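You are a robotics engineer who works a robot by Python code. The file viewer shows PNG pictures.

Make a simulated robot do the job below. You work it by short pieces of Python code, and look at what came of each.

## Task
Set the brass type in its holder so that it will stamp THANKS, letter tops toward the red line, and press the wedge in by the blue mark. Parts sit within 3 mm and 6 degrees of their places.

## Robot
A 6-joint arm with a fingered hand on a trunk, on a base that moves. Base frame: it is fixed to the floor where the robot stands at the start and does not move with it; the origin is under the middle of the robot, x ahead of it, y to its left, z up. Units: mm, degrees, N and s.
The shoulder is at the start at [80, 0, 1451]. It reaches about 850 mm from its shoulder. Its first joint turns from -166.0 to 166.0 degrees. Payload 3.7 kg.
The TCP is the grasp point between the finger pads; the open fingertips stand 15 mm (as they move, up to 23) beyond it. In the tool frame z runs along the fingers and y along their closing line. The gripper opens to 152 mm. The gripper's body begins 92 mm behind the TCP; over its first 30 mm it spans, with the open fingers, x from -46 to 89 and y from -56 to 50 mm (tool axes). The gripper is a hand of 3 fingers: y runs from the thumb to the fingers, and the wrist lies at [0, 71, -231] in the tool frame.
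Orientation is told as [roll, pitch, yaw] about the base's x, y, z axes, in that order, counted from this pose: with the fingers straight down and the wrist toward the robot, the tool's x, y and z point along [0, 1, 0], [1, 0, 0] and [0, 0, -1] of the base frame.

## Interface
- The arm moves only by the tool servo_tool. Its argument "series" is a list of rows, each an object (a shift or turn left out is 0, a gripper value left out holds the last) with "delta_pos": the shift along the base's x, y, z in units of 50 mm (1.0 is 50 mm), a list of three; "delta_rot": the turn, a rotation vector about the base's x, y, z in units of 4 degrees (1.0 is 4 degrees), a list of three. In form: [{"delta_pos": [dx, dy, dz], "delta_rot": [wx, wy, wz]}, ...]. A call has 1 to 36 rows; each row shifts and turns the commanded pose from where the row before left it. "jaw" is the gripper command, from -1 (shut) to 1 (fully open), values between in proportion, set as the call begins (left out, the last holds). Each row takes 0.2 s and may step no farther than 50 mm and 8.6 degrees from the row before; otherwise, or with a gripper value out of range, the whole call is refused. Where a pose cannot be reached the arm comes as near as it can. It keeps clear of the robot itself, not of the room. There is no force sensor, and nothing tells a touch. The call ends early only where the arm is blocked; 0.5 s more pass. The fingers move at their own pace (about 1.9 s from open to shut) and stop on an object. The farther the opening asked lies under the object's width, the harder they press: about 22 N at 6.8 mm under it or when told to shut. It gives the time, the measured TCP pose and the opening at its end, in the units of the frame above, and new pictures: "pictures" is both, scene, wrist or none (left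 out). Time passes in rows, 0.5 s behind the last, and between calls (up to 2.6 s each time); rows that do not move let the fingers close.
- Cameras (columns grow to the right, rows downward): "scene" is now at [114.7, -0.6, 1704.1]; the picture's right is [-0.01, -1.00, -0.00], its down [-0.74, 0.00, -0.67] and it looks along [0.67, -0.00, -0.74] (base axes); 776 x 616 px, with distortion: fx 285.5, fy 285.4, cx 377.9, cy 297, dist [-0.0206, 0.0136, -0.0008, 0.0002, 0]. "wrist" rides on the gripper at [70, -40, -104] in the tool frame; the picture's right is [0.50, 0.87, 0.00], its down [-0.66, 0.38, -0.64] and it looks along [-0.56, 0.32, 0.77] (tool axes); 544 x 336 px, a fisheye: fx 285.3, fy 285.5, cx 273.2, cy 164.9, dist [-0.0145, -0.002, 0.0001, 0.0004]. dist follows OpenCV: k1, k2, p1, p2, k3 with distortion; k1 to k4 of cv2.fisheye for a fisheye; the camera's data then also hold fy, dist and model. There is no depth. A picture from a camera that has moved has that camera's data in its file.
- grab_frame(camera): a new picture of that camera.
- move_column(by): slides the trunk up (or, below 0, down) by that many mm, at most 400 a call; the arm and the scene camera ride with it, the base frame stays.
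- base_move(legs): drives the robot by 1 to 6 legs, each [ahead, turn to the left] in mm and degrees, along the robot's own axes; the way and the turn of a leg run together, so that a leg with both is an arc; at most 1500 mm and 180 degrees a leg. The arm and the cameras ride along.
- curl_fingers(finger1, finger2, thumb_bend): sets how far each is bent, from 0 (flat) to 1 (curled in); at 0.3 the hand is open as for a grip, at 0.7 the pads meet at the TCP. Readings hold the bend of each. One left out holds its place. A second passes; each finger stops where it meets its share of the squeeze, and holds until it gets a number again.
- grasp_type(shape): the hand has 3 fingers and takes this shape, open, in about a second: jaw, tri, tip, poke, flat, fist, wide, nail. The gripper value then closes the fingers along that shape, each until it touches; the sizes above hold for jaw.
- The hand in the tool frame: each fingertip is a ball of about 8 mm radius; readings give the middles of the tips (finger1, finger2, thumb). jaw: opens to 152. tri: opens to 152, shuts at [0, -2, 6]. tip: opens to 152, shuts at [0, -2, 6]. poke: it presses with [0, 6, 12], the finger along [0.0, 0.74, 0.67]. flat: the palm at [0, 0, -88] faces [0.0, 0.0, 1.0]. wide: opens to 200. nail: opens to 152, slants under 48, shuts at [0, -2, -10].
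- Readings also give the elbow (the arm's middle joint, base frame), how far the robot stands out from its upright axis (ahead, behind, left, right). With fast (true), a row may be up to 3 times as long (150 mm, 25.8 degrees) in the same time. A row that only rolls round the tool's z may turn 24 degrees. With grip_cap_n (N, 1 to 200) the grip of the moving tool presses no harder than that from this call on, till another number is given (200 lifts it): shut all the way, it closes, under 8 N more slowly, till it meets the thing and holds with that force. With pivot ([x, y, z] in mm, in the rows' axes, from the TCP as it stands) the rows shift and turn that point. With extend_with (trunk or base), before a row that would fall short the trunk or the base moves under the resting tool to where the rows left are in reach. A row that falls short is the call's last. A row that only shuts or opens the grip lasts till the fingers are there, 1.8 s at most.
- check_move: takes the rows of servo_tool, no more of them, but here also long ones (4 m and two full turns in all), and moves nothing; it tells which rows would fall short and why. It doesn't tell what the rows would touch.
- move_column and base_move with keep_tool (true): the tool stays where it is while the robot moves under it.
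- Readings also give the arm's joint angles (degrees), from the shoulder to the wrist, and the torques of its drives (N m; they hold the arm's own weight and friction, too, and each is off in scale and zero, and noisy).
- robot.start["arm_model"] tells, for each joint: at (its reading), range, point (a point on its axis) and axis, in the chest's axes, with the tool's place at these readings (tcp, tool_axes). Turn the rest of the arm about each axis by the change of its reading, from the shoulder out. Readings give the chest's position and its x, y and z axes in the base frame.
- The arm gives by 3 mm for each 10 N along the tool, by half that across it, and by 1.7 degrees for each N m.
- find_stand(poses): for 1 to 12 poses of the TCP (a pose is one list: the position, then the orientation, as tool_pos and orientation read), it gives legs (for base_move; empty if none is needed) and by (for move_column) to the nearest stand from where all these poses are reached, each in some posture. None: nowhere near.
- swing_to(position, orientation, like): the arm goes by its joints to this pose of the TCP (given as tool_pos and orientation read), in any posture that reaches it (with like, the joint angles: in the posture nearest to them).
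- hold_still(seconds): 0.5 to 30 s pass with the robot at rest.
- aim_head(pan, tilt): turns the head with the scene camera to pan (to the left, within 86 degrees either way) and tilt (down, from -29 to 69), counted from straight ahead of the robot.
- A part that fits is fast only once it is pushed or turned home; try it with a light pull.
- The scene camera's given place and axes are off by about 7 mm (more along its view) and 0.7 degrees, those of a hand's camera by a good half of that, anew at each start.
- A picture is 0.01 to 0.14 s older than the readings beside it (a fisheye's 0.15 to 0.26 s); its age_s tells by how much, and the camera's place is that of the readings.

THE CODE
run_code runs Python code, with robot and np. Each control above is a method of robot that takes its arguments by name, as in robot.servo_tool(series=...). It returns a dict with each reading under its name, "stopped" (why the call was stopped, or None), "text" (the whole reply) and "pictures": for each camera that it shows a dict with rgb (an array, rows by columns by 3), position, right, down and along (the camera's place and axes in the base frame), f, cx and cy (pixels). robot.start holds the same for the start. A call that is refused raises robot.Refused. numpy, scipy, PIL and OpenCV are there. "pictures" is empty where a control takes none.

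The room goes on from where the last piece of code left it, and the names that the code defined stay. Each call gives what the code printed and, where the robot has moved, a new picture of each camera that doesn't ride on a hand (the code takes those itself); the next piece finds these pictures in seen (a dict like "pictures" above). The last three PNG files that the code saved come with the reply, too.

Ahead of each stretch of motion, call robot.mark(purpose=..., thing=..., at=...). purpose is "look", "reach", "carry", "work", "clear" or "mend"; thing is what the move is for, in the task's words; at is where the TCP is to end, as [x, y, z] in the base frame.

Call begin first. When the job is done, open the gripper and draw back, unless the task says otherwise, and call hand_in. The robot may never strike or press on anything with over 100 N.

Request:
begin()

```text
The code runs in /workdir/runs/start0.
time: 0.0
tool_pos: [471.1, -166.5, 887.4]
orientation: [0.0, 0.1, 0.0]
gripper_width: 152.0
shape: jaw
bend: [0.3, 0.3, 0.3]
fingertips: [[72.7, 42.9, 6.2], [-73.1, 41.9, 6.1], [-0.9, -83.9, 6.2]]
joint angles: [19.8, 39.2, 0.0, 38.3, -13.9, -115.2, -21.4]
joint torques: [1.72, 20.08, 0.4, 5.4, -0.37, -0.66, 0.15]
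elbow: [308.3, -80.1, 1206.9]
trunk travel left (down, up): [-811.0, 29.0]
robot x, y, heading: [0.2, 3.0, 0.0]
stands out: [601.0, 268.0, 304.0, 304.0]
chest position: [0.0, 0.8, 1450.8]
chest axes: [[1.0, 0.0, 0.0], [0.0, 1.0, 0.0001], [0.0, -0.0001, 1.0]]
head pan, tilt: [-0.4, 47.6]
at 0 s; pictures: scene
```

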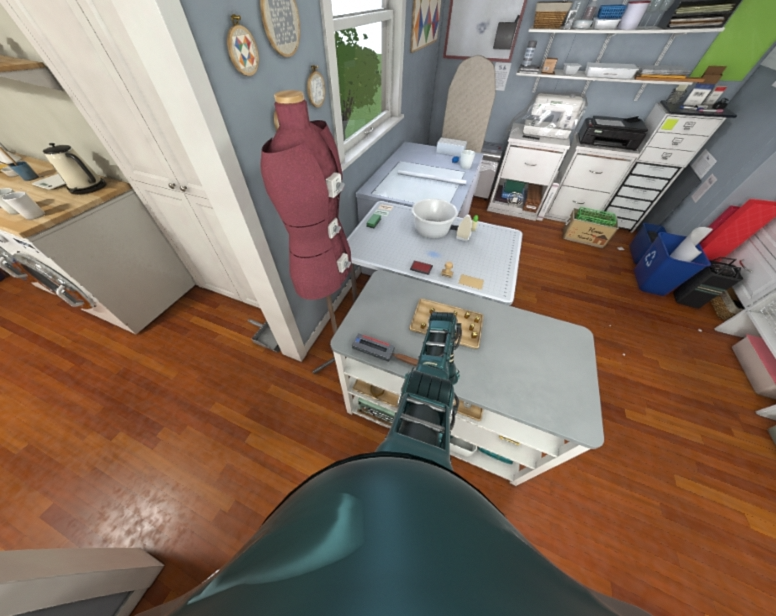

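```python
from PIL import Image
import cv2, json
print(robot.start.keys())
for k,v in robot.start.items():
    if k not in('pictures','text'): print(k, v)
s=robot.grab_frame(camera='scene'); w=robot.grab_frame(camera='wrist')
print(s.keys()); 
ps=s['pictures']['scene']; pw=w['pictures']['wrist']
for p in (ps,pw): print({k:v for k,v in p.items() if k!='rgb'})
im=Image.fromarray(ps['rgb']).crop((320,260,520,400)).resize((1400,980),Image.LANCZOS); im.save('a.png')
Image.fromarray(pw['rgb']).resize((1360,840),Image.LANCZOS).save('b.png')
```

```text
dict_keys(['stopped', 'text', 'time', 'tool_pos', 'orientation', 'gripper_width', 'shape', 'bend', 'fingertips', 'joint angles', 'joint torques', 'elbow', 'trunk travel left (down, up)', 'robot x, y, heading', 'stands out', 'chest position', 'chest axes', 'head pan, tilt', 'pictures', 'arm_model'])
stopped None
time 0.0
tool_pos [471.1, -166.5, 887.4]
orientation [0.0, 0.1, 0.0]
gripper_width 152.0
shape jaw
bend [0.3, 0.3, 0.3]
fingertips [[72.7, 42.9, 6.2], [-73.1, 41.9, 6.1], [-0.9, -83.9, 6.2]]
joint angles [19.8, 39.2, 0.0, 38.3, -13.9, -115.2, -21.4]
joint torques [1.72, 20.08, 0.4, 5.4, -0.37, -0.66, 0.15]
elbow [308.3, -80.1, 1206.9]
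trunk travel left (down, up) [-811.0, 29.0]
robot x, y, heading [0.2, 3.0, 0.0]
stands out [601.0, 268.0, 304.0, 304.0]
chest position [0.0, 0.8, 1450.8]
chest axes [[1.0, 0.0, 0.0], [0.0, 1.0, 0.0001], [0.0, -0.0001, 1.0]]
head pan, tilt [-0.4, 47.6]
arm_model {'at': [19.75, 39.25, 0.0, 38.28, -13.89, -115.17, -21.38], 'range': [[-164.0, 164.0], [-66.0, 124.0], [0.0, 0.0], [2.0, 147.0], [-164.0, 164.0], [-115.0, 55.0], [-172.0, 172.0]], 'point': [[79.9, 0.1, 98.3], [80.0, 0.1, 0.1], [140.9, -21.8, -79.2], [308.7, -82.1, -242.0], [378.6, -107.2, -294.4], [542.1, -165.9, -332.8], [497.1, -165.9, -386.4]], 'axis': [[0.0, -0.0001, -1.0], [-0.3379, -0.9412, 0.0], [0.0, 0.0, 0.0], [-0.3379, -0.9412, 0.0], [0.919, -0.33, -0.216], [-0.2793, -0.9312, 0.2344], [-0.6428, 0.0, -0.7661]], 'slides': [False, False, False, False, False, False, False], 'tcp': [471.4, -165.9, -563.4], 'tool_axes': [[0.0001, 1.0, -0.0001], [1.0, -0.0001, 0.0], [0.0, -0.0001, -1.0]]}
dict_keys(['stopped', 'text', 'taken', 'pictures'])
{'position': array([ 1.1470e+02, -6.0000e-01,  1.7041e+03]), 'right': array([-6.1e-03, -1.0e+00, -1.0e-04]), 'down': array([-0.7388,  0.0046, -0.6739]), 'along': array([ 0.6738, -0.0041, -0.7389]), 'f': 285.5, 'cx': 377.9, 'cy': 297.0, 'fy': 285.4, 'dist': array([-0.0206,  0.0136, -0.0008,  0.0002,  0.    ]), 'model': 'radial', 'age_s': 0.105}
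{'position': array([430.8, -96.9, 992.2]), 'right': array([8.665e-01, 4.992e-01, 8.000e-04]), 'down': array([ 0.3814, -0.6631,  0.6439]), 'along': array([ 0.3221, -0.5576, -0.765 ]), 'f': 285.3, 'cx': 273.2, 'cy': 164.9, 'fy': 285.5, 'dist': array([-0.0145, -0.002 ,  0.0001,  0.0004]), 'model': 'fisheye', 'age_s': 0.26}
at 0 s; pictures: a.png, b.png
```

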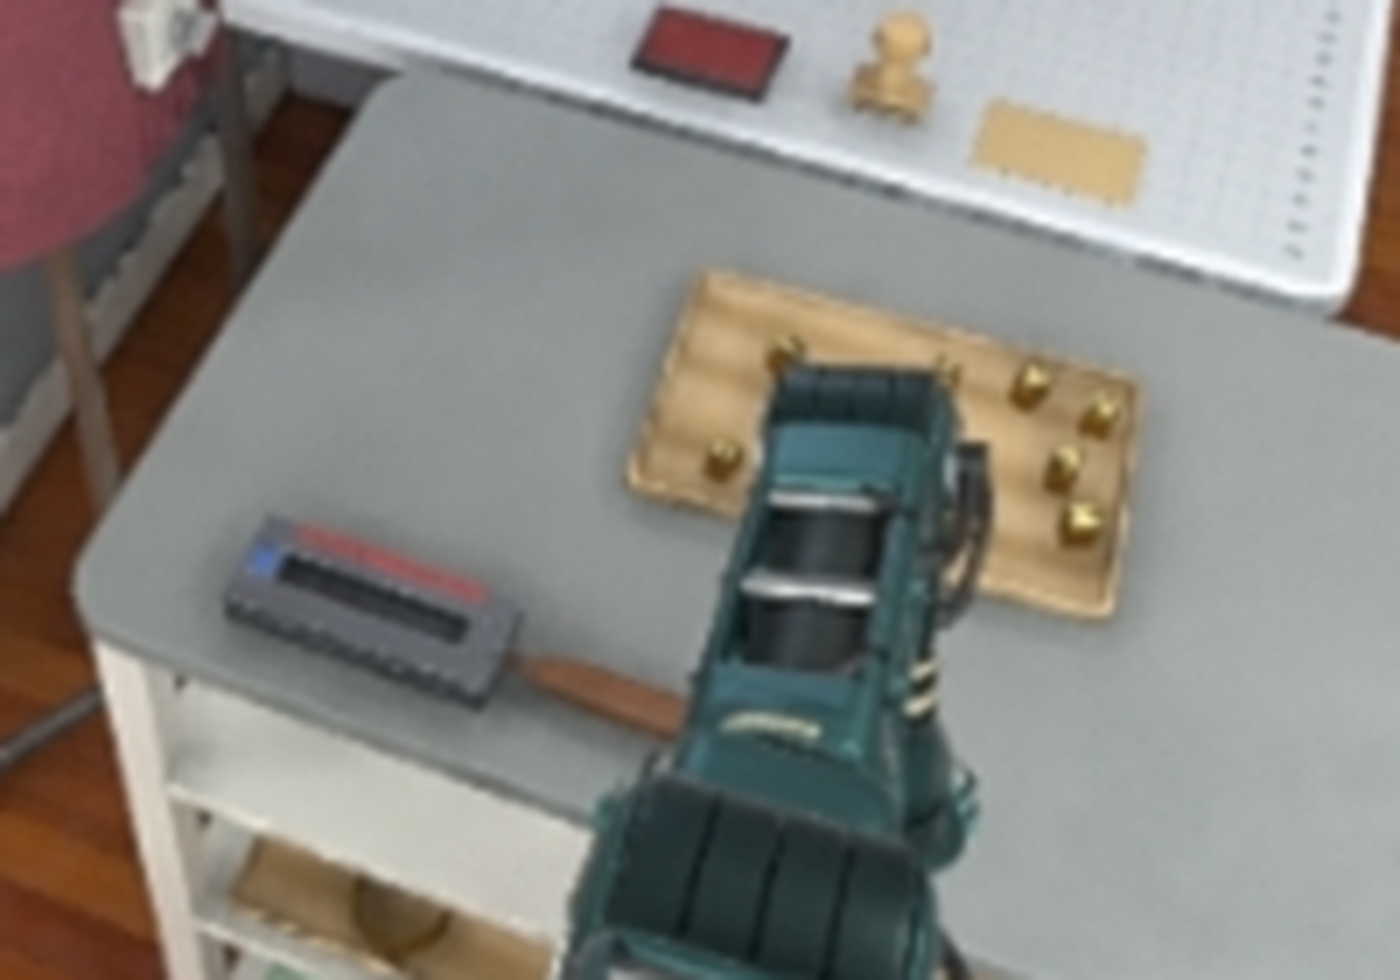

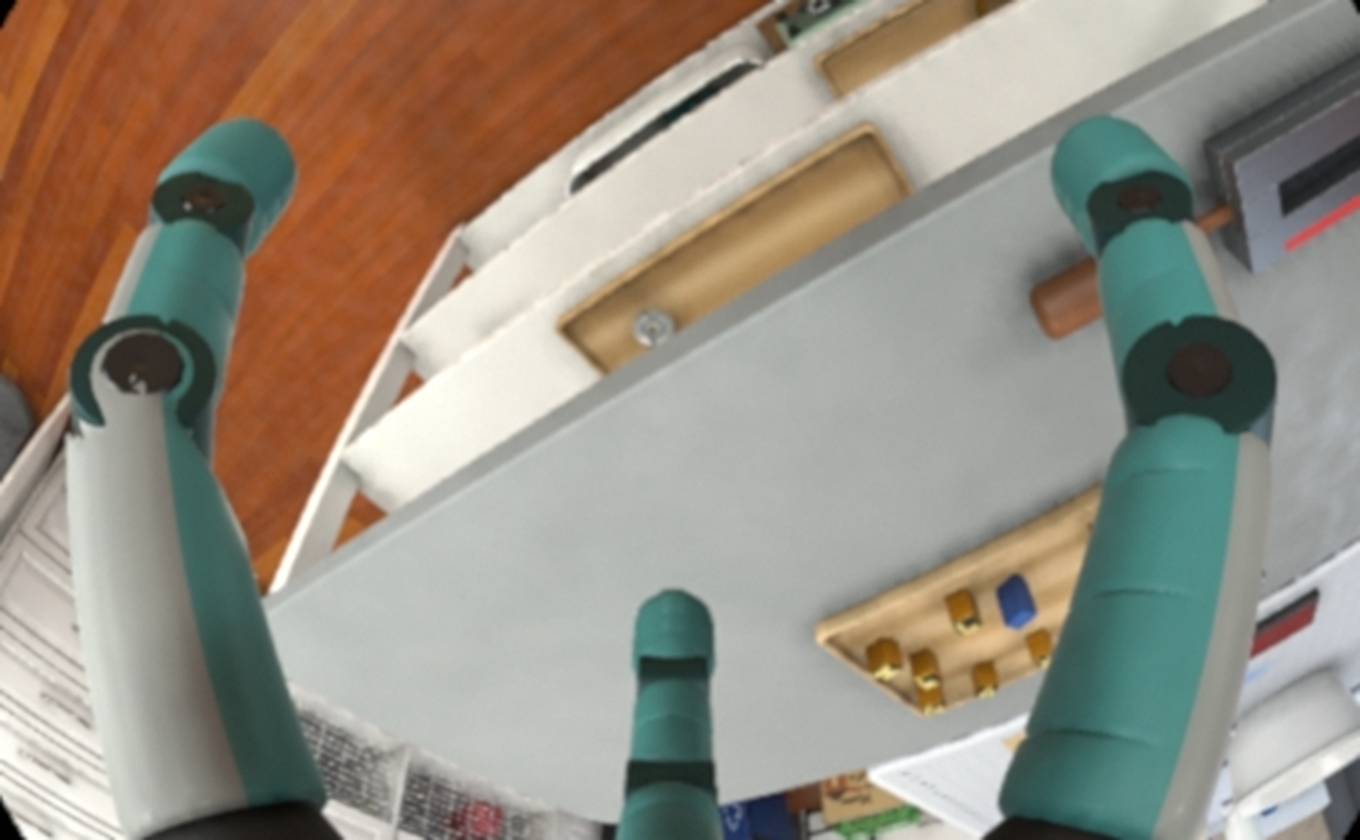

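```python
from scipy.spatial.transform import Rotation as Rot
np.set_printoptions(precision=2,suppress=True,linewidth=150)
def Kmat(p): return np.array([[p['f'],0,p['cx']],[0,p['fy'],p['cy']],[0,0,1.]])
def camR(p):
    R=np.array([p['right'],p['down'],p['along']],float).T
    U,_,Vt=np.linalg.svd(R); return U@Vt
def rays(p,uv):
    uv=np.array(uv,float).reshape(-1,1,2)
    if p['model']=='fisheye':
        xy=(uv.reshape(-1,2)-[p['cx'],p['cy']])/[p['f'],p['fy']]
        td=np.linalg.norm(xy,axis=1); th=td.copy(); k=p['dist']
        for _ in range(15): th=td/(1+k[0]*th**2+k[1]*th**4+k[2]*th**6+k[3]*th**8)
        s=np.sin(th)/np.maximum(td,1e-9)
        d=np.c_[xy*s[:,None],np.cos(th)]
    else:
        xy=cv2.undistortPoints(uv,Kmat(p),np.array(p['dist'])).reshape(-1,2)
        d=np.c_[xy,np.ones(len(xy))]; d/=np.linalg.norm(d,axis=1)[:,None]
    return d@camR(p).T
def proj(p,P):
    P=np.array(P,float).reshape(-1,3); c=(P-p['position'])@camR(p)
    k=p['dist']
    if p['model']=='fisheye':
        r=np.hypot(c[:,0],c[:,1]); th=np.arctan2(r,c[:,2])
        td=th*(1+k[0]*th**2+k[1]*th**4+k[2]*th**6+k[3]*th**8)
        xy=c[:,:2]*(td/np.maximum(r,1e-9))[:,None]
    else:
        x=c[:,0]/c[:,2]; y=c[:,1]/c[:,2]; r2=x*x+y*y
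        rad=1+k[0]*r2+k[1]*r2**2+k[4]*r2**3
        xy=np.c_[x*rad+2*k[2]*x*y+k[3]*(r2+2*x*x), y*rad+k[2]*(r2+2*y*y)+2*k[3]*x*y]
    return xy*[p['f'],p['fy']]+[p['cx'],p['cy']]
def onz(p,uv,z):
    d=rays(p,uv); t=(z-p['position'][2])/d[:,2]; return p['position']+d*t[:,None]
def tri(obs):
    A=np.zeros((3,3)); b=np.zeros(3)
    for p,uv in obs:
        d=rays(p,uv)[0]; M=np.eye(3)-np.outer(d,d); A+=M; b+=M@p['position']
    X=np.linalg.solve(A,b)
    return X,[proj(p,X)[0]-np.array(uv) for p,uv in obs]
S=lambda x,y:((x+.5)/7-.5+320,(y+.5)/7-.5+260)
W=lambda x,y:((x+.5)/2.5-.5,(y+.5)/2.5-.5)
for n,a,b in [('tray near right',(1112,612),(820,632)),('tray far right',(1140,378),(925,712)),('holder far right top',(522,600),(1253,270)),('red right end',(487,592),(1288,245)),('type',(1082,520),(884,665)),('slot right',(467,622),(1283,200))]:
    print(n,tri([(ps,S(*a)),(pw,W(*b))]))
```

```text
tray near right (array([ 721.49, -405.18,  735.41]), [array([0.8 , 1.14]), array([2.98, 0.63])])
tray far right (array([ 887.43, -463.65,  740.2 ]), [array([1.19, 1.03]), array([2.99, 0.01])])
holder far right top (array([720.61, -63.07, 757.53]), [array([-1.09,  0.58]), array([-0.96,  3.82])])
red right end (array([718.4, -42.5, 767.3]), [array([-1.31,  0.86]), array([-0.78,  5.04])])
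type (array([ 770.69, -395.96,  754.93]), [array([1.11, 1.18]), array([3.51, 0.28])])
slot right (array([700.13, -30.88, 763.98]), [array([-1.37,  1.13]), array([-0.23,  5.95])])
at 0 s; pictures: none, as the robot has not moved
```

```python
def ortho(p,z,x0,x1,y0,y1,res,interp=cv2.INTER_CUBIC,grid=None,img=None):
    # up = +x, left = +y
    xs=np.arange(x1,x0,-res); ys=np.arange(y1,y0,-res)
    X,Y=np.meshgrid(xs,ys,indexing='ij')
    uv=proj(p,np.c_[X.ravel(),Y.ravel(),np.full(X.size,z)]).astype(np.float32)
    im=cv2.remap(p['rgb'] if img is None else img,uv[:,0].reshape(X.shape),uv[:,1].reshape(X.shape),interp)
    if grid:
        im=im.copy()
        for x in np.arange(np.ceil(x0/grid)*grid,x1,grid):
            r=int(round((x1-x)/res)); cv2.line(im,(0,r),(12,r),(255,255,0),1); cv2.putText(im,'%d'%x,(14,r+4),0,0.4,(255,255,0),1)
            for y in np.arange(np.ceil(y0/grid)*grid,y1,grid):
                c=int(round((y1-y)/res)); cv2.drawMarker(im,(c,r),(0,255,255),cv2.MARKER_CROSS,5,1)
        for y in np.arange(np.ceil(y0/grid)*grid,y1,grid):
            c=int(round((y1-y)/res)); cv2.line(im,(c,0),(c,12),(255,255,0),1); cv2.putText(im,'%d'%y,(c-14,24),0,0.4,(255,255,0),1)
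    return im
Image.fromarray(ortho(ps,732,300,1100,-900,300,0.9,grid=100)).save('a.png')
print(robot.find_stand(poses=[[700,20,770,0,0,-15],[860,-430,770,0,0,0],[880,-200,770,0,0,0],[770,-400,770,0,0,45]]))
```

```text
{'stopped': None, 'text': 'legs: None\nby: None', 'legs': None, 'by': None, 'pictures': {}}
at 0 s; pictures: scene, a.png
```

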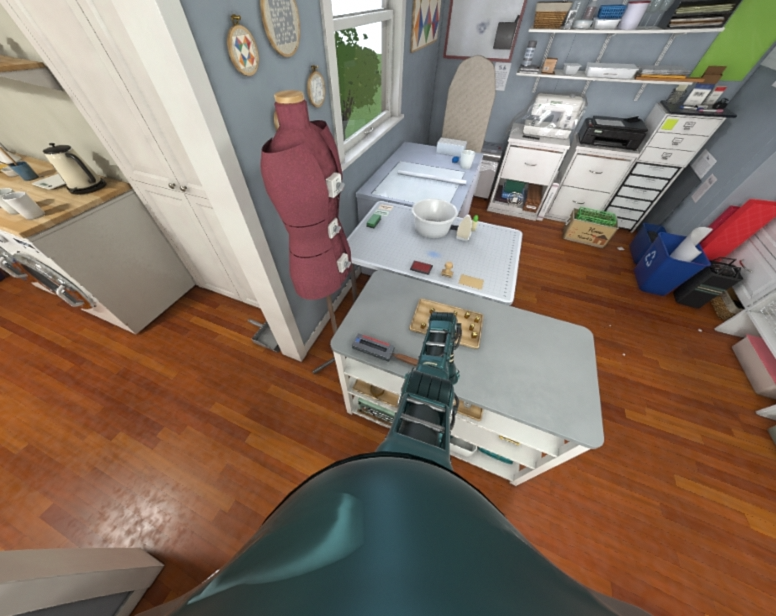

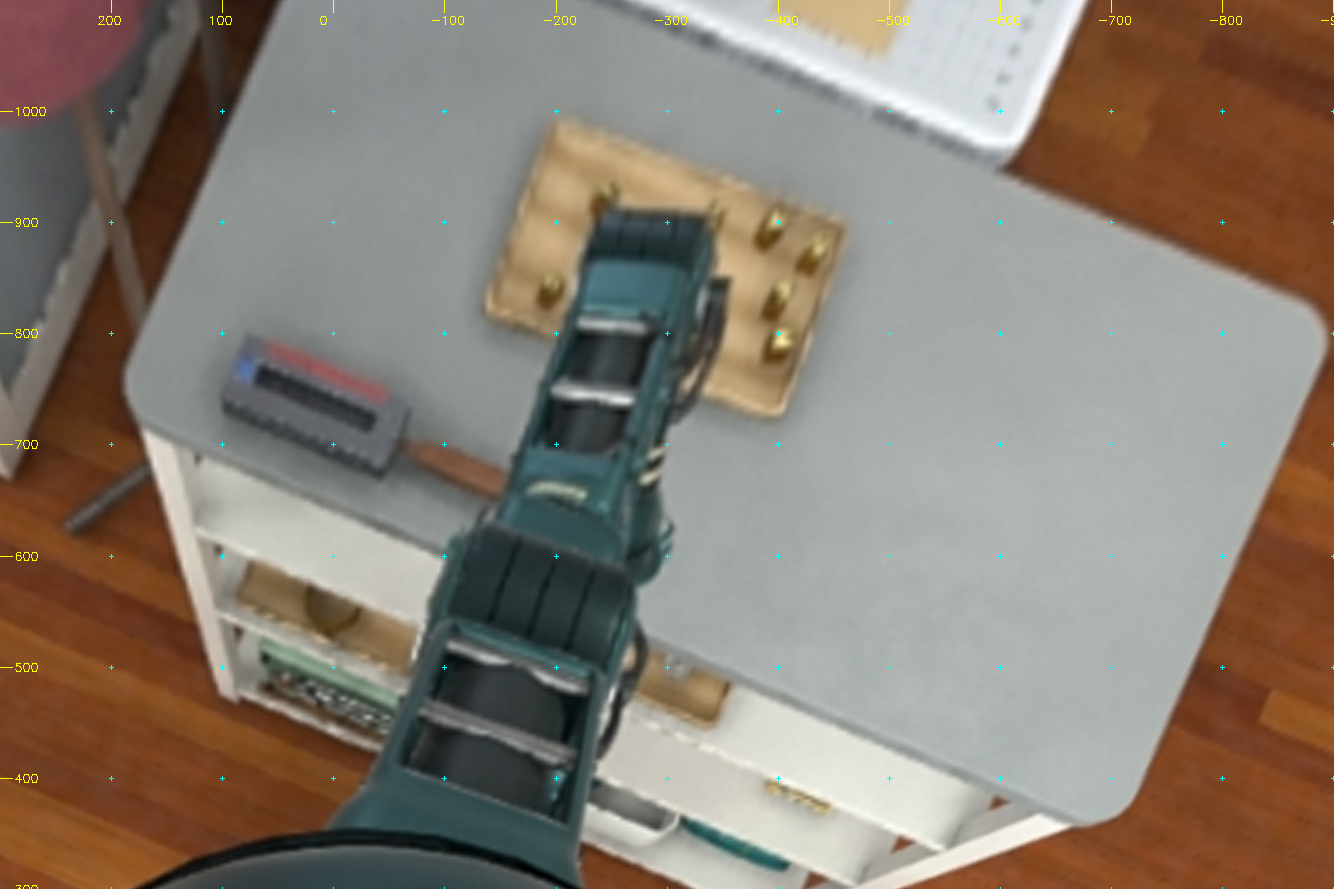

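```python
am=robot.start['arm_model']
J=[0,1,3,4,5,6]
q0=np.array(am['at'])[J]; PT=np.array(am['point'])[J]; AX=np.array(am['axis'])[J]; AX/=np.linalg.norm(AX,axis=1)[:,None]
LIM=np.array(am['range'])[J]
T0=np.array(am['tcp']); R0=np.array(am['tool_axes']).T
RB=np.array([[0,1,0],[1,0,0],[0,0,-1.]]).T
def rpy2R(o): return Rot.from_euler('xyz',o,degrees=True).as_matrix()@RB
def R2rpy(R): return Rot.from_matrix(R@RB.T).as_euler('xyz',degrees=True)
def rod(a,t):
    K=np.array([[0,-a[2],a[1]],[a[2],0,-a[0]],[-a[1],a[0],0]]); return np.eye(3)+np.sin(t)*K+(1-np.cos(t))*K@K
def fk(q,full=False):
    R=np.eye(3); t=np.zeros(3); ps_=[]; ax=[]
    for i in range(6):
        ps_.append(R@PT[i]+t); ax.append(R@AX[i])
        Ri=rod(AX[i],np.radians(q[i]-q0[i])); t=t+R@(PT[i]-Ri@PT[i]); R=R@Ri
    if full: return R@T0+t,R@R0,np.array(ps_),np.array(ax)
    return R@T0+t,R@R0
def ik(p,R,q,iters=60):
    q=np.array(q,float)
    for _ in range(iters):
        pp,RR,P,A=fk(q,True)
        e=np.r_[p-pp,200*Rot.from_matrix(R@RR.T).as_rotvec()]
        if np.linalg.norm(e)<0.05: break
        Jm=np.r_[np.cross(A,pp-P).T,200*A.T]
        dq=np.degrees(np.linalg.solve(Jm.T@Jm+25*np.eye(6),Jm.T@e)); m=np.abs(dq).max()
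        if m>20: dq*=20/m
        q=np.clip(q+dq,LIM[:,0],LIM[:,1])
    return q,np.linalg.norm(e)
print(PT, np.linalg.norm(PT[2]-PT[1]), np.linalg.norm(PT[4]-PT[2]))
print(fk(np.zeros(6),True))
seeds=[[0,0,60,0,-90,0],[0,0,60,0,-30,160],[0,0,60,0,-30,-160],[0,0,60,150,30,0],[0,0,60,-150,30,0],[0,0,60,60,-60,90],[0,0,60,-60,-60,-90]]
for dz in (-450,-350,-250):
  for x in (400,500,600,680):
    out=[]
    for yaw in range(-180,180,30):
        ok=[]
        for s_ in seeds:
            q,e=ik(np.array([x,0,dz]),rpy2R([0,0,yaw]),s_)
            if e<1: ok.append(q)
        out.append('%d:%s'%(yaw,'-' if not ok else '%d'%ok[0][4]))
    print(dz,x,' '.join(out))
```

```text
[[  79.9    0.1   98.3]
 [  80.     0.1    0.1]
 [ 308.7  -82.1 -242. ]
 [ 378.6 -107.2 -294.4]
 [ 542.1 -165.9 -332.8]
 [ 497.1 -165.9 -386.4]] 343.0348961840471 264.08831856028775
(array([ 173.95,    0.02, -824.98]), array([[ 0.  ,  0.77,  0.64],
       [ 1.  , -0.  , -0.  ],
       [-0.  ,  0.64, -0.77]]), array([[  79.9 ,    0.1 ,   98.3 ],
       [  79.99,    0.13,    0.1 ],
       [ 115.  ,    0.04, -341.14],
       [  79.87,    0.04, -424.98],
       [  79.88,    0.03, -602.89],
       [  79.86,    0.02, -672.87]]), array([[ 0., -0., -1.],
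       [ 0., -1.,  0.],
       [ 0., -1.,  0.],
       [-0., -0., -1.],
       [ 0., -1.,  0.],
       [ 0., -0., -1.]]))
-450 400 -180:- -150:-91 -120:-105 -90:- -60:- -30:- 0:- 30:- 60:- 90:- 120:-105 150:-91
-450 500 -180:- -150:-86 -120:-99 -90:-114 -60:- -30:- 0:- 30:- 60:- 90:-114 120:-99 150:-86
-450 600 -180:- -150:-76 -120:-88 -90:-101 -60:-109 -30:- 0:- 30:- 60:-109 90:-101 120:-88 150:-76
-450 680 -180:- -150:-61 -120:- -90:- -60:- -30:- 0:- 30:- 60:- 90:- 120:- 150:-61
-350 400 -180:- -150:-114 -120:- -90:- -60:- -30:- 0:- 30:- 60:- 90:- 120:- 150:-114
-350 500 -180:- -150:-105 -120:-114 -90:- -60:- -30:- 0:- 30:- 60:- 90:- 120:-114 150:-105
-350 600 -180:- -150:-93 -120:-102 -90:-114 -60:- -30:- 0:- 30:- 60:- 90:-114 120:-102 150:-92
-350 680 -180:- -150:-79 -120:-87 -90:- -60:- -30:- 0:- 30:- 60:- 90:- 120:-87 150:-79
-250 400 -180:- -150:- -120:- -90:- -60:- -30:- 0:- 30:- 60:- 90:- 120:- 150:-
-250 500 -180:- -150:- -120:- -90:- -60:- -30:- 0:- 30:- 60:- 90:- 120:- 150:-
-250 600 -180:- -150:-106 -120:-113 -90:- -60:- -30:- 0:- 30:- 60:- 90:- 120:-113 150:-106
-250 680 -180:- -150:-91 -120:-98 -90:-103 -60:- -30:- 0:- 30:- 60:- 90:-103 120:-98 150:-91
at 0 s; pictures: none, as the robot has not moved
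```

```python
for dz in (-650,-600,-550,-500,-450,-400,-350):
  for x in (450,520,580,640,700,730):
    out='';q=np.array([0,30,60,0,-60,165.])
    for yaw in range(170,-1,-10):
        ok=None
        for s_ in (q,[0,30,60,0,-60,-165.],[0,30,60,0,-60,165.]):
            qq,e=ik(np.array([x,0,dz]),rpy2R([0,0,yaw]),s_,40)
            if e<1: ok=qq;q=qq;break
        out+='#' if ok is not None else '.'
    print(dz,x,out,end=' | ')
  print()
for z in (0,100,200,300): print(z,onz(pw,[W(25,410),W(0,375)],z))
Image.fromarray(pw['rgb']).crop((0,100,120,260)).resize((720,960),Image.LANCZOS).save('a.png')
Image.fromarray(pw['rgb']).crop((320,190,460,300)).resize((1260,990),Image.LANCZOS).save('b.png')
```

```text
-650 450 ################## | -650 520 ########.......... | -650 580 ###............... | -650 640 .................. | -650 700 .................. | -650 730 .................. | 
-600 450 ##############.... | -600 520 ############...... | -600 580 #######........... | -600 640 .................. | -600 700 .................. | -600 730 .................. | 
-550 450 ###########....... | -550 520 ################## | -550 580 ##########........ | -550 640 #####............. | -550 700 .................. | -550 730 .................. | 
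-500 450 #########......... | -500 520 ###########....... | -500 580 ############...... | -500 640 #######........... | -500 700 .................. | -500 730 .................. | 
-450 450 ########.......... | -450 520 #########......... | -450 580 ###########....#.. | -450 640 #########......... | -450 700 ###............... | -450 730 .................. | 
-400 450 ######............ | -400 520 ########.......... | -400 580 #########......... | -400 640 ##########........ | -400 700 #####............. | -400 730 ##................ | 
-350 450 .###.............. | -350 520 ######............ | -350 580 ########.......... | -350 640 ###########....... | -350 700 ######............ | -350 730 ###............... | 
0 [[ -675.08 -1684.47     0.  ]
 [ -762.48 -1597.37     0.  ]]
100 [[ -563.62 -1524.46   100.  ]
 [ -642.22 -1446.14   100.  ]]
200 [[ -452.17 -1364.46   200.  ]
 [ -521.95 -1294.92   200.  ]]
300 [[ -340.71 -1204.45   300.  ]
 [ -401.68 -1143.69   300.  ]]
at 0 s; pictures: a.png, b.png
```

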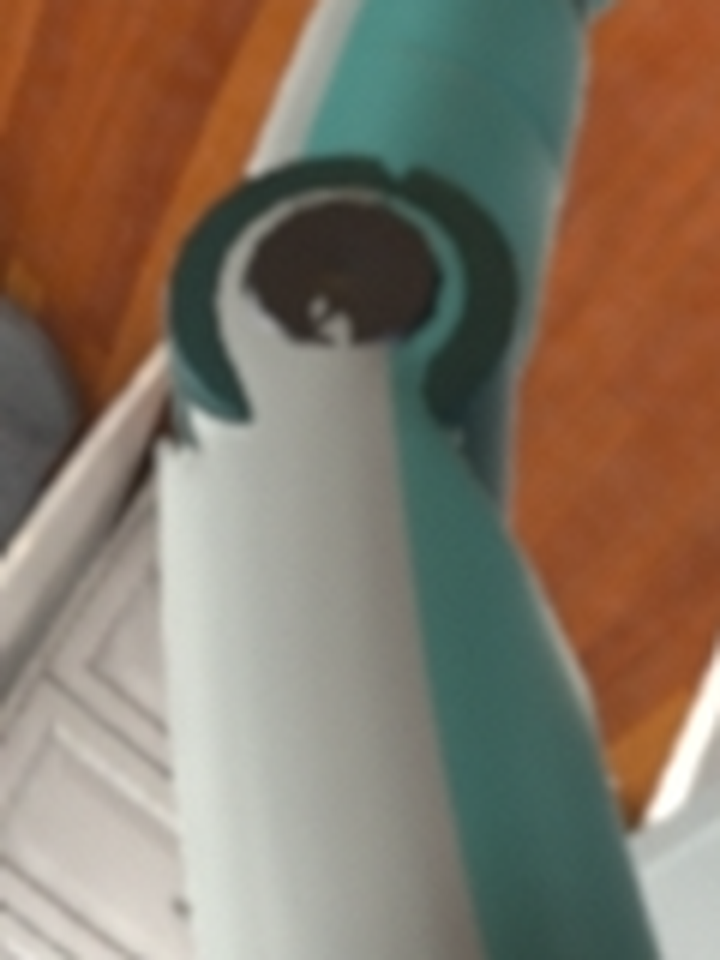

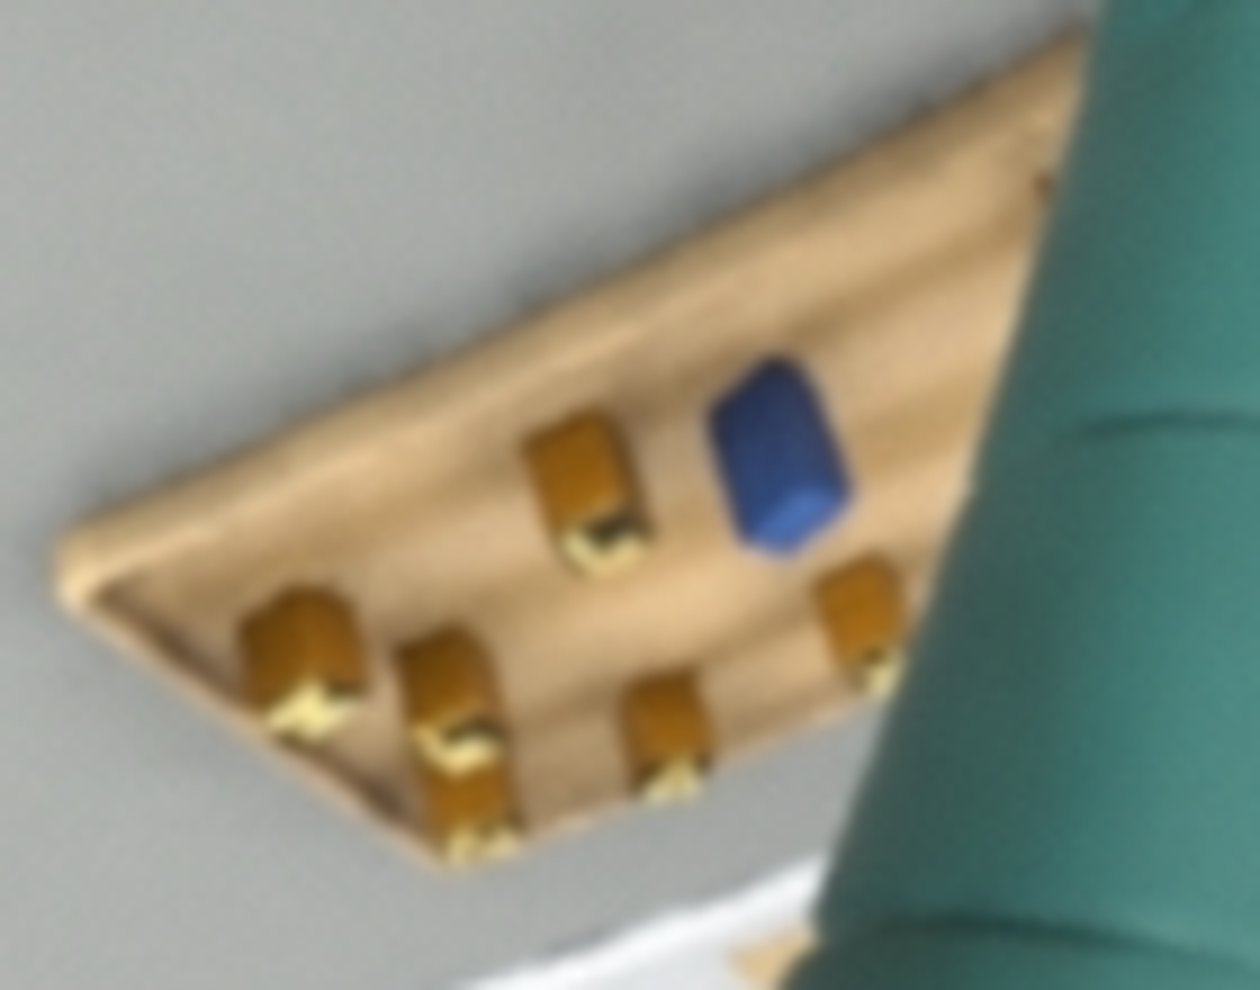

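```python
for poses in ([[720,15,770,0,0,156],[860,-430,770,0,0,120],[925,-240,770,0,0,140],[770,-400,770,0,0,120]],
              [[925,-240,770,0,0,140]],[[925,-240,770,0,0,90]],[[925,-240,770,0,0,-20]],[[720,15,770,0,0,-24]],[[1050,-300,770,0,0,140]],[[1200,-300,770,0,0,140]]):
    r=robot.find_stand(poses=poses); print(poses[-1],r['legs'],r['by'])
```

```text
[770, -400, 770, 0, 0, 120] [[0.0, -14.0], [309.2, 0.0], [0.0, 14.0]] -300.0
[925, -240, 770, 0, 0, 140] [[0.0, -14.0], [309.2, 0.0], [0.0, 14.0]] -400.0
[925, -240, 770, 0, 0, 90] [[0.0, 11.3], [382.4, 0.0], [0.0, -11.3]] -400.0
[925, -240, 770, 0, 0, -20] None None
[720, 15, 770, 0, 0, -24] None None
[1050, -300, 770, 0, 0, 140] None None
[1200, -300, 770, 0, 0, 140] None None
at 0 s; pictures: scene
```

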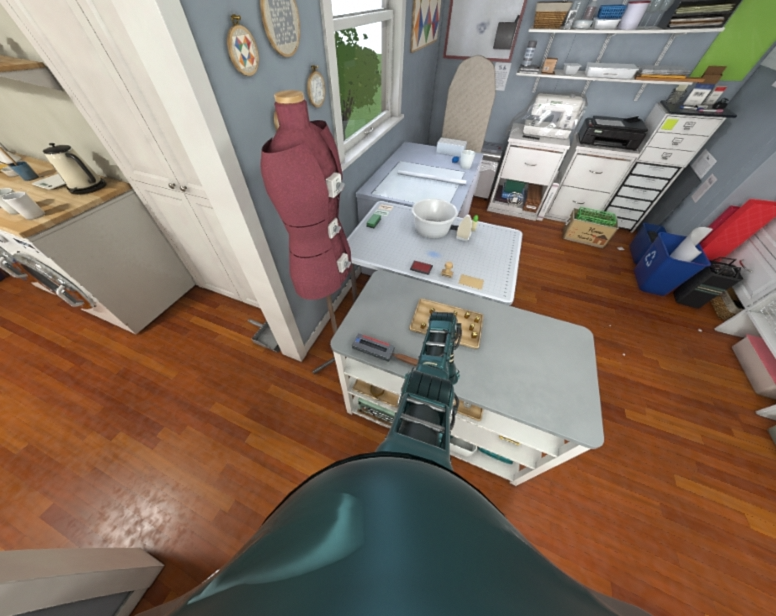

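```python
def endpose(legs):
    x=y=h=0.
    for a,t in legs:
        t=np.radians(t)
        if abs(t)<1e-6: x+=a*np.cos(h); y+=a*np.sin(h)
        else: r=a/t; x+=r*(np.sin(h+t)-np.sin(h)); y-=r*(np.cos(h+t)-np.cos(h))
        h+=t
    return np.array([x,y,np.degrees(h)])
n_=np.array([.919,-.394])
for poses in ([[700,-1300,770,0,0,60]],[[900,-300,770,0,0,140]],[[940,-300,770,0,0,140]],[[970,-300,770,0,0,140]],[[1000,-300,770,0,0,140]],[[890,-450,770,0,0,130]],[[920,-470,770,0,0,130]]):
    r=robot.find_stand(poses=poses)
    if r['legs'] is not None:
        e=endpose(r['legs']); print(poses[-1],r['legs'],r['by'],e,585-e[:2]@n_)
    else: print(poses,None)
```

```text
[700, -1300, 770, 0, 0, 60] [[0.0, -70.3], [1115.0, 0.0], [0.0, 70.3]] -100.0 [  375.86 -1049.74     0.  ] -174.01387991863237
[900, -300, 770, 0, 0, 140] [[0.0, -14.0], [309.2, 0.0], [0.0, 14.0]] -400.0 [300.02 -74.8    0.  ] 279.81372541213904
[940, -300, 770, 0, 0, 140] [[0.0, -14.0], [309.2, 0.0], [0.0, 14.0]] -400.0 [300.02 -74.8    0.  ] 279.81372541213904
[970, -300, 770, 0, 0, 140] [[0.0, -14.0], [309.2, 0.0], [0.0, 14.0]] -400.0 [300.02 -74.8    0.  ] 279.81372541213904
[[1000, -300, 770, 0, 0, 140]] None
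[890, -450, 770, 0, 0, 130] [[0.0, -14.0], [309.2, 0.0], [0.0, 14.0]] -400.0 [300.02 -74.8    0.  ] 279.81372541213904
[[920, -470, 770, 0, 0, 130]] None
at 0 s; pictures: scene
```

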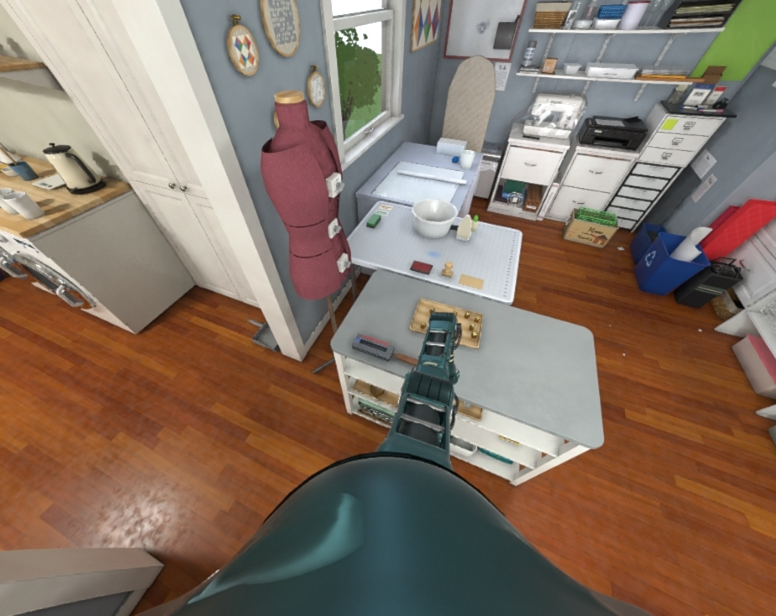

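```python
q,e=ik(np.array([610,-40,-275]),rpy2R([0,0,150]),[0,30,60,0,-60,-150.]); print(q,e)
def show(r,keys=('stopped','time','tool_pos','orientation','gripper_width','bend','fingertips','joint angles','robot x, y, heading','chest position','stands out')):
    print({k:r.get(k) for k in keys})
robot.mark(purpose='reach',thing='brass type in the tray',at=[820,-372,880])
r=robot.swing_to(position=[610,-37,1176],orientation=[0,0,150],like=[q[0],q[1],0,q[2],q[3],q[4],q[5]]); show(r)
if not r['stopped']:
    r=robot.base_move(legs=[[0,-15.2],[290,-8]]); show(r)
```

```text
[   0.57   45.32   92.56  -18.78 -101.11 -160.38] 0.00018005768222055854
{'stopped': None, 'time': 3.3, 'tool_pos': [610.1, -37.6, 1176.4], 'orientation': [-0.1, 0.0, 149.9], 'gripper_width': 152.0, 'bend': [0.3, 0.3, 0.3], 'fingertips': [[72.7, 42.9, 6.2], [-73.1, 41.9, 6.1], [-0.9, -83.9, 6.2]], 'joint angles': [0.2, 45.4, 0.0, 92.6, -19.0, -101.3, -160.1], 'robot x, y, heading': [0.2, 3.0, 0.0], 'chest position': [0.1, 0.9, 1450.8], 'stands out': [696.0, 268.0, 304.0, 304.0]}
{'stopped': None, 'time': 6.7, 'tool_pos': [820.2, -365.5, 1174.5], 'orientation': [0.0, -0.1, 126.9], 'gripper_width': 152.0, 'bend': [0.3, 0.3, 0.3], 'fingertips': [[72.7, 42.9, 6.2], [-73.1, 41.9, 6.1], [-0.9, -83.9, 6.2]], 'joint angles': [0.2, 45.3, 0.0, 92.6, -19.0, -101.2, -160.1], 'robot x, y, heading': [271.5, -92.7, -23.2], 'chest position': [275.1, -94.5, 1451.5], 'stands out': [697.0, 268.0, 304.0, 304.0]}
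at 7 s; pictures: scene
```

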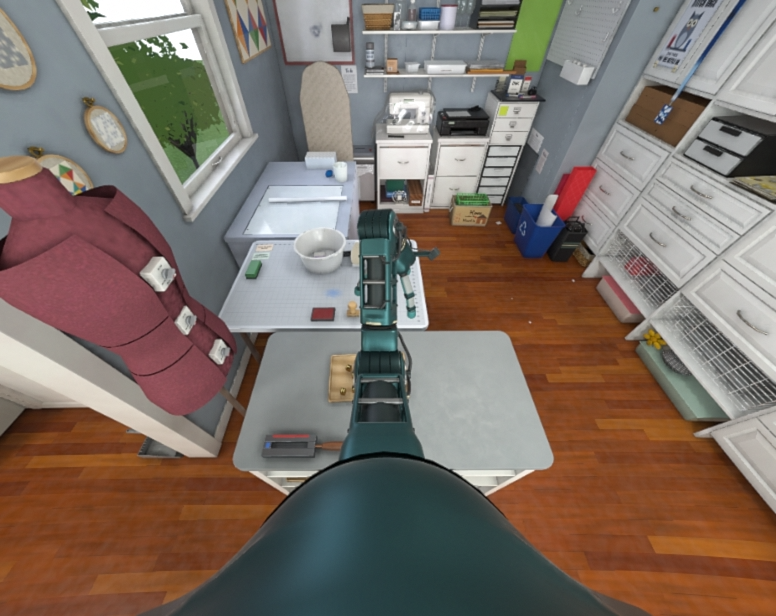

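```python
def gw(): return robot.grab_frame(camera='wrist')['pictures']['wrist']
def gs(): return robot.grab_frame(camera='scene')['pictures']['scene']
def up(p,name,k=2.5,box=None):
    im=Image.fromarray(p['rgb'])
    if box: im=im.crop(box)
    im.resize((int(im.width*k),int(im.height*k)),Image.BICUBIC).save(name)
w1=gw(); s1=seen['scene']
r=robot.move_column(by=-296); show(r)
w2=gw()
up(w1,'a.png'); up(w2,'b.png')
```

```text
{'stopped': None, 'time': 10.9, 'tool_pos': [818.3, -366.7, 881.0], 'orientation': [0.0, 0.1, 126.9], 'gripper_width': 152.0, 'bend': [0.3, 0.3, 0.3], 'fingertips': [[72.7, 42.9, 6.2], [-73.1, 41.9, 6.1], [-0.9, -83.9, 6.2]], 'joint angles': [0.2, 45.4, 0.0, 92.6, -19.0, -101.2, -160.1], 'robot x, y, heading': [271.5, -92.7, -23.2], 'chest position': [271.5, -93.3, 1155.5], 'stands out': [696.0, 268.0, 304.0, 304.0]}
at 11 s; pictures: scene, a.png, b.png
```

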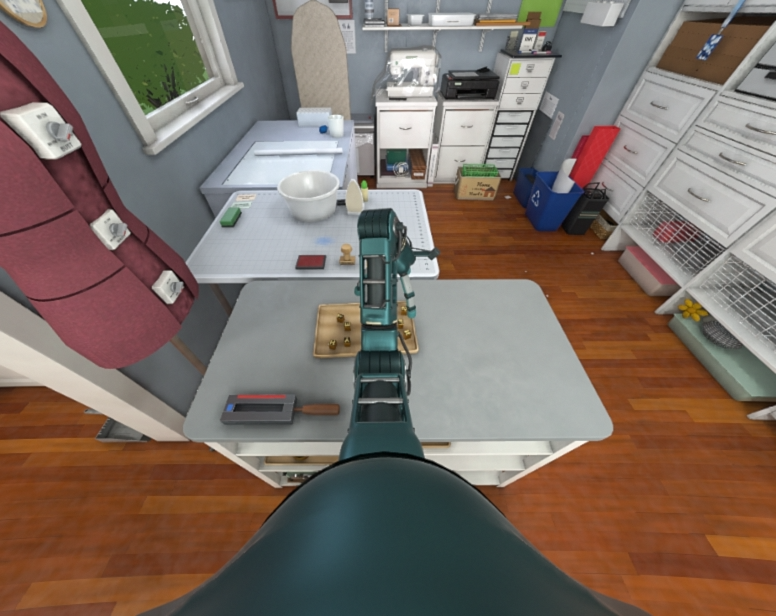

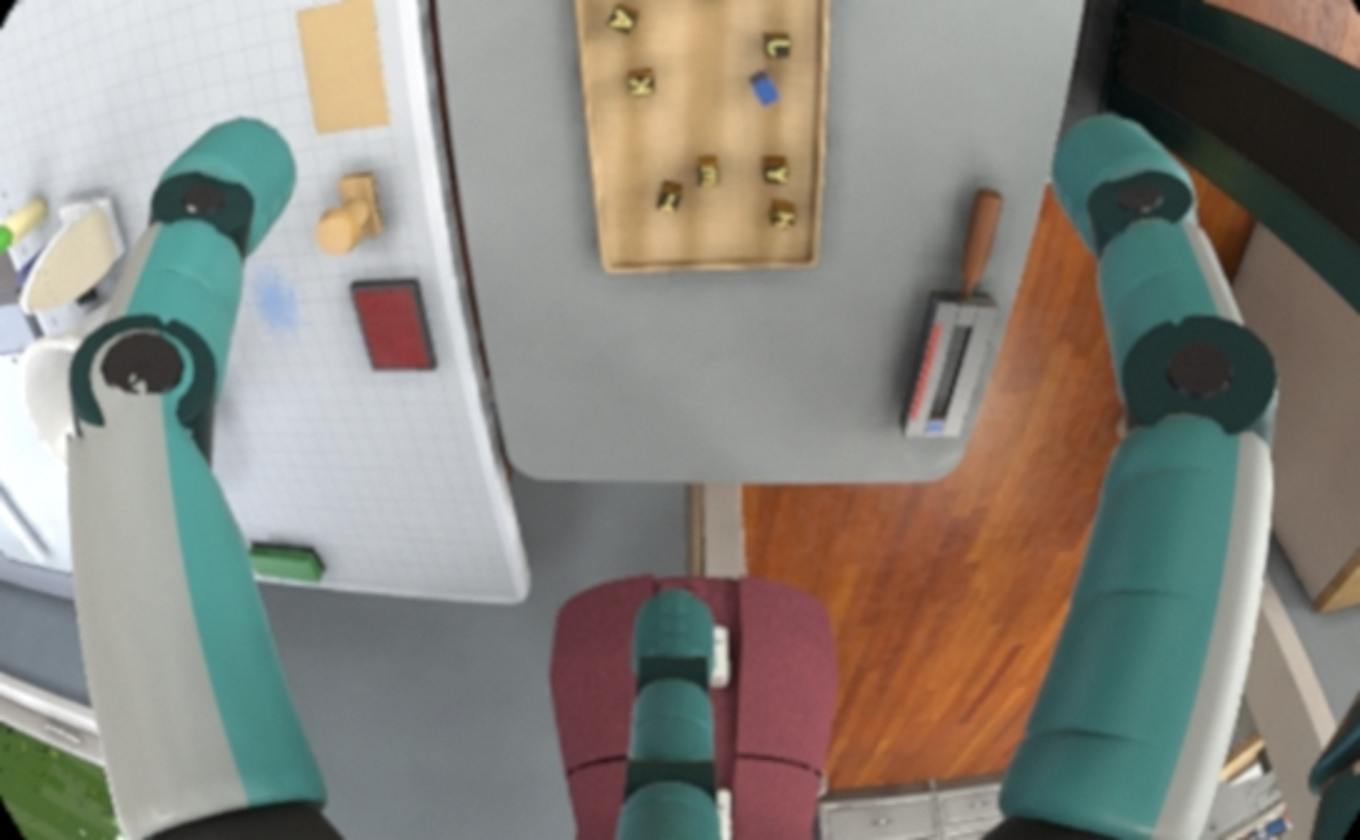

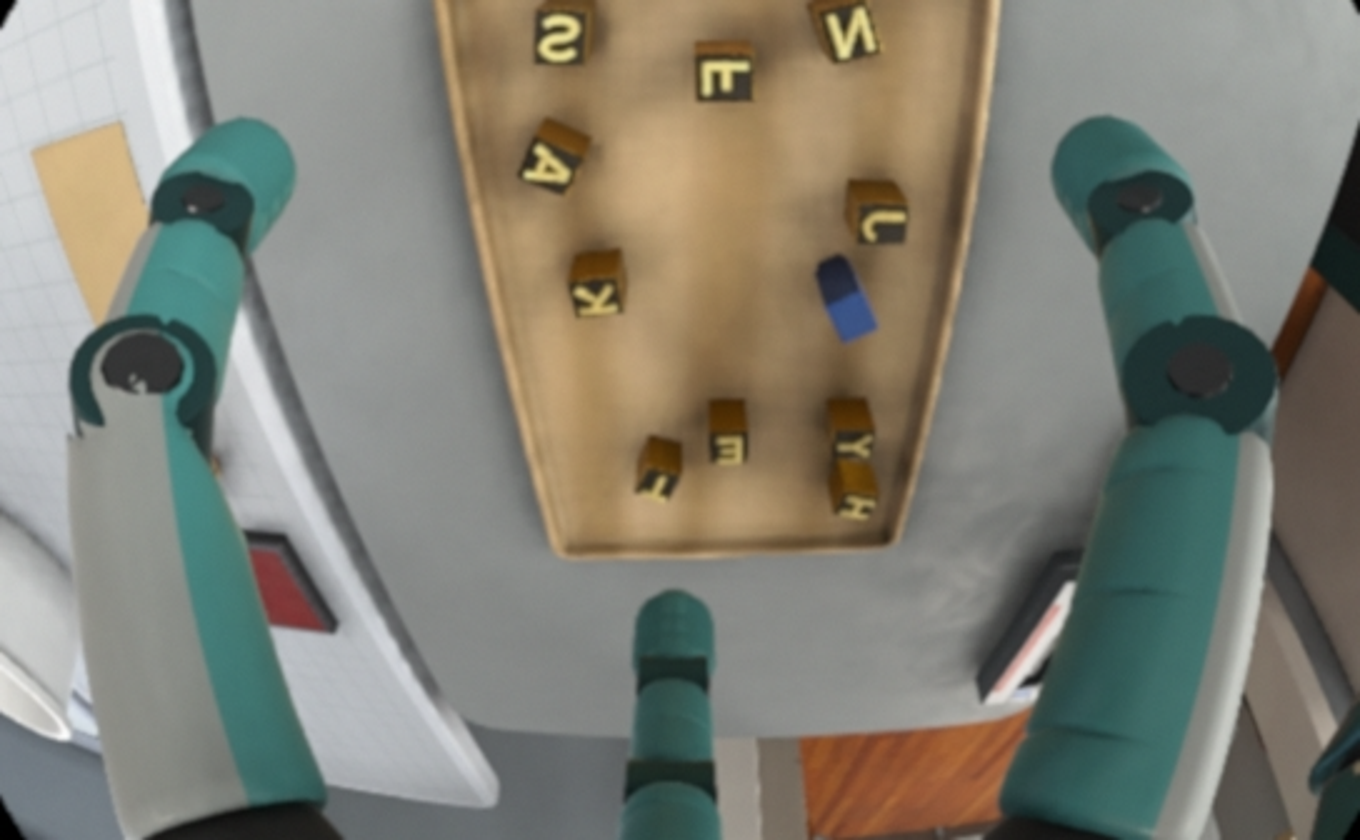

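```python
s2=seen['scene']
O=np.array([271.5,-93.3,0]); HD=-23.2
RT=Rot.from_euler('z',HD,degrees=True).as_matrix()
toB=lambda p: np.array(p,float)@RT.T+O
toT=lambda p: (np.array(p,float)-O)@RT
def camT(p):
    q=dict(p); q['position']=toT(p['position'])
    for k in('right','down','along'): q[k]=np.array(p[k])@RT
    return q
W0,W1,W2,S0,S1,S2=[camT(p) for p in (pw,w1,w2,ps,s1,s2)]
for n,a,b in [('A',(621,19),(547,167)),('K',(640,83),(597,300)),('J',(777,46),(883,226)),('E',(707,173),(730,450)),('Y',(776,173),(854,446)),('T',(668,200),(656,487)),('H',(783,216),(855,506)),('wedge',(766,92),(853,316)),('tc1',(606,270),(560,555)),('tc2',(817,265),(896,545))]:
    print(n,*tri([(W1,W(*a)),(W2,W(*b))]))
for n,a,b in [('N',(884,672),(851,35)),('F',(926,680),(724,79)),('A',(985,690),(547,167)),('J',(966,623),(883,226)),('wedge',(1020,617),(853,316))]:
    print(n,*tri([(W0,W(*a)),(W2,W(*b))]))
Image.fromarray(ortho(W2,760,500,730,-130,210,0.25,grid=20)).save('a.png')
up(S2,'b.png',8,(200,370,360,450))
```

```text
A [652.67 -45.9  790.36] [array([0.67, 0.31]), array([-1.55, -0.68])]
K [640.85   0.34 789.88] [array([0.69, 0.13]), array([-1.47, -0.26])]
J [550.15 -27.41 789.06] [array([-0.52,  0.3 ]), array([ 1.17, -0.61])]
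E [594.56  70.32 784.83] [array([ 0.25, -0.02]), array([-0.48,  0.04])]
Y [544.49  70.19 782.66] [array([-0.21,  0.06]), array([ 0.4, -0.1])]
T [623.4   93.38 782.3 ] [array([0.16, 0.01]), array([-0.29, -0.01])]
H [537.29 105.91 781.87] [array([-0.46,  0.12]), array([ 0.83, -0.19])]
wedge [555.78   6.21 788.94] [array([-0.27,  0.1 ]), array([ 0.57, -0.2 ])]
tc1 [674.98 164.59 762.04] [array([0.44, 0.08]), array([-0.71, -0.11])]
tc2 [502.35 159.02 761.13] [array([-0.43,  0.13]), array([ 0.7 , -0.19])]
N [561.56 -82.39 766.32] [array([ 0.39, -0.06]), array([ 0.35, -0.75])]
F [599.67 -65.58 764.68] [array([ 0.35, -0.02]), array([ 0.3 , -0.72])]
A [656.46 -36.77 764.32] [array([0.48, 0.06]), array([ 0.38, -1.09])]
J [543.6  -16.38 765.55] [array([0.18, 0.01]), array([ 0.13, -0.3 ])]
wedge [551.74  16.35 773.13] [array([-0.01, -0.  ]), array([-0.01,  0.02])]
at 11 s; pictures: a.png, b.png
```

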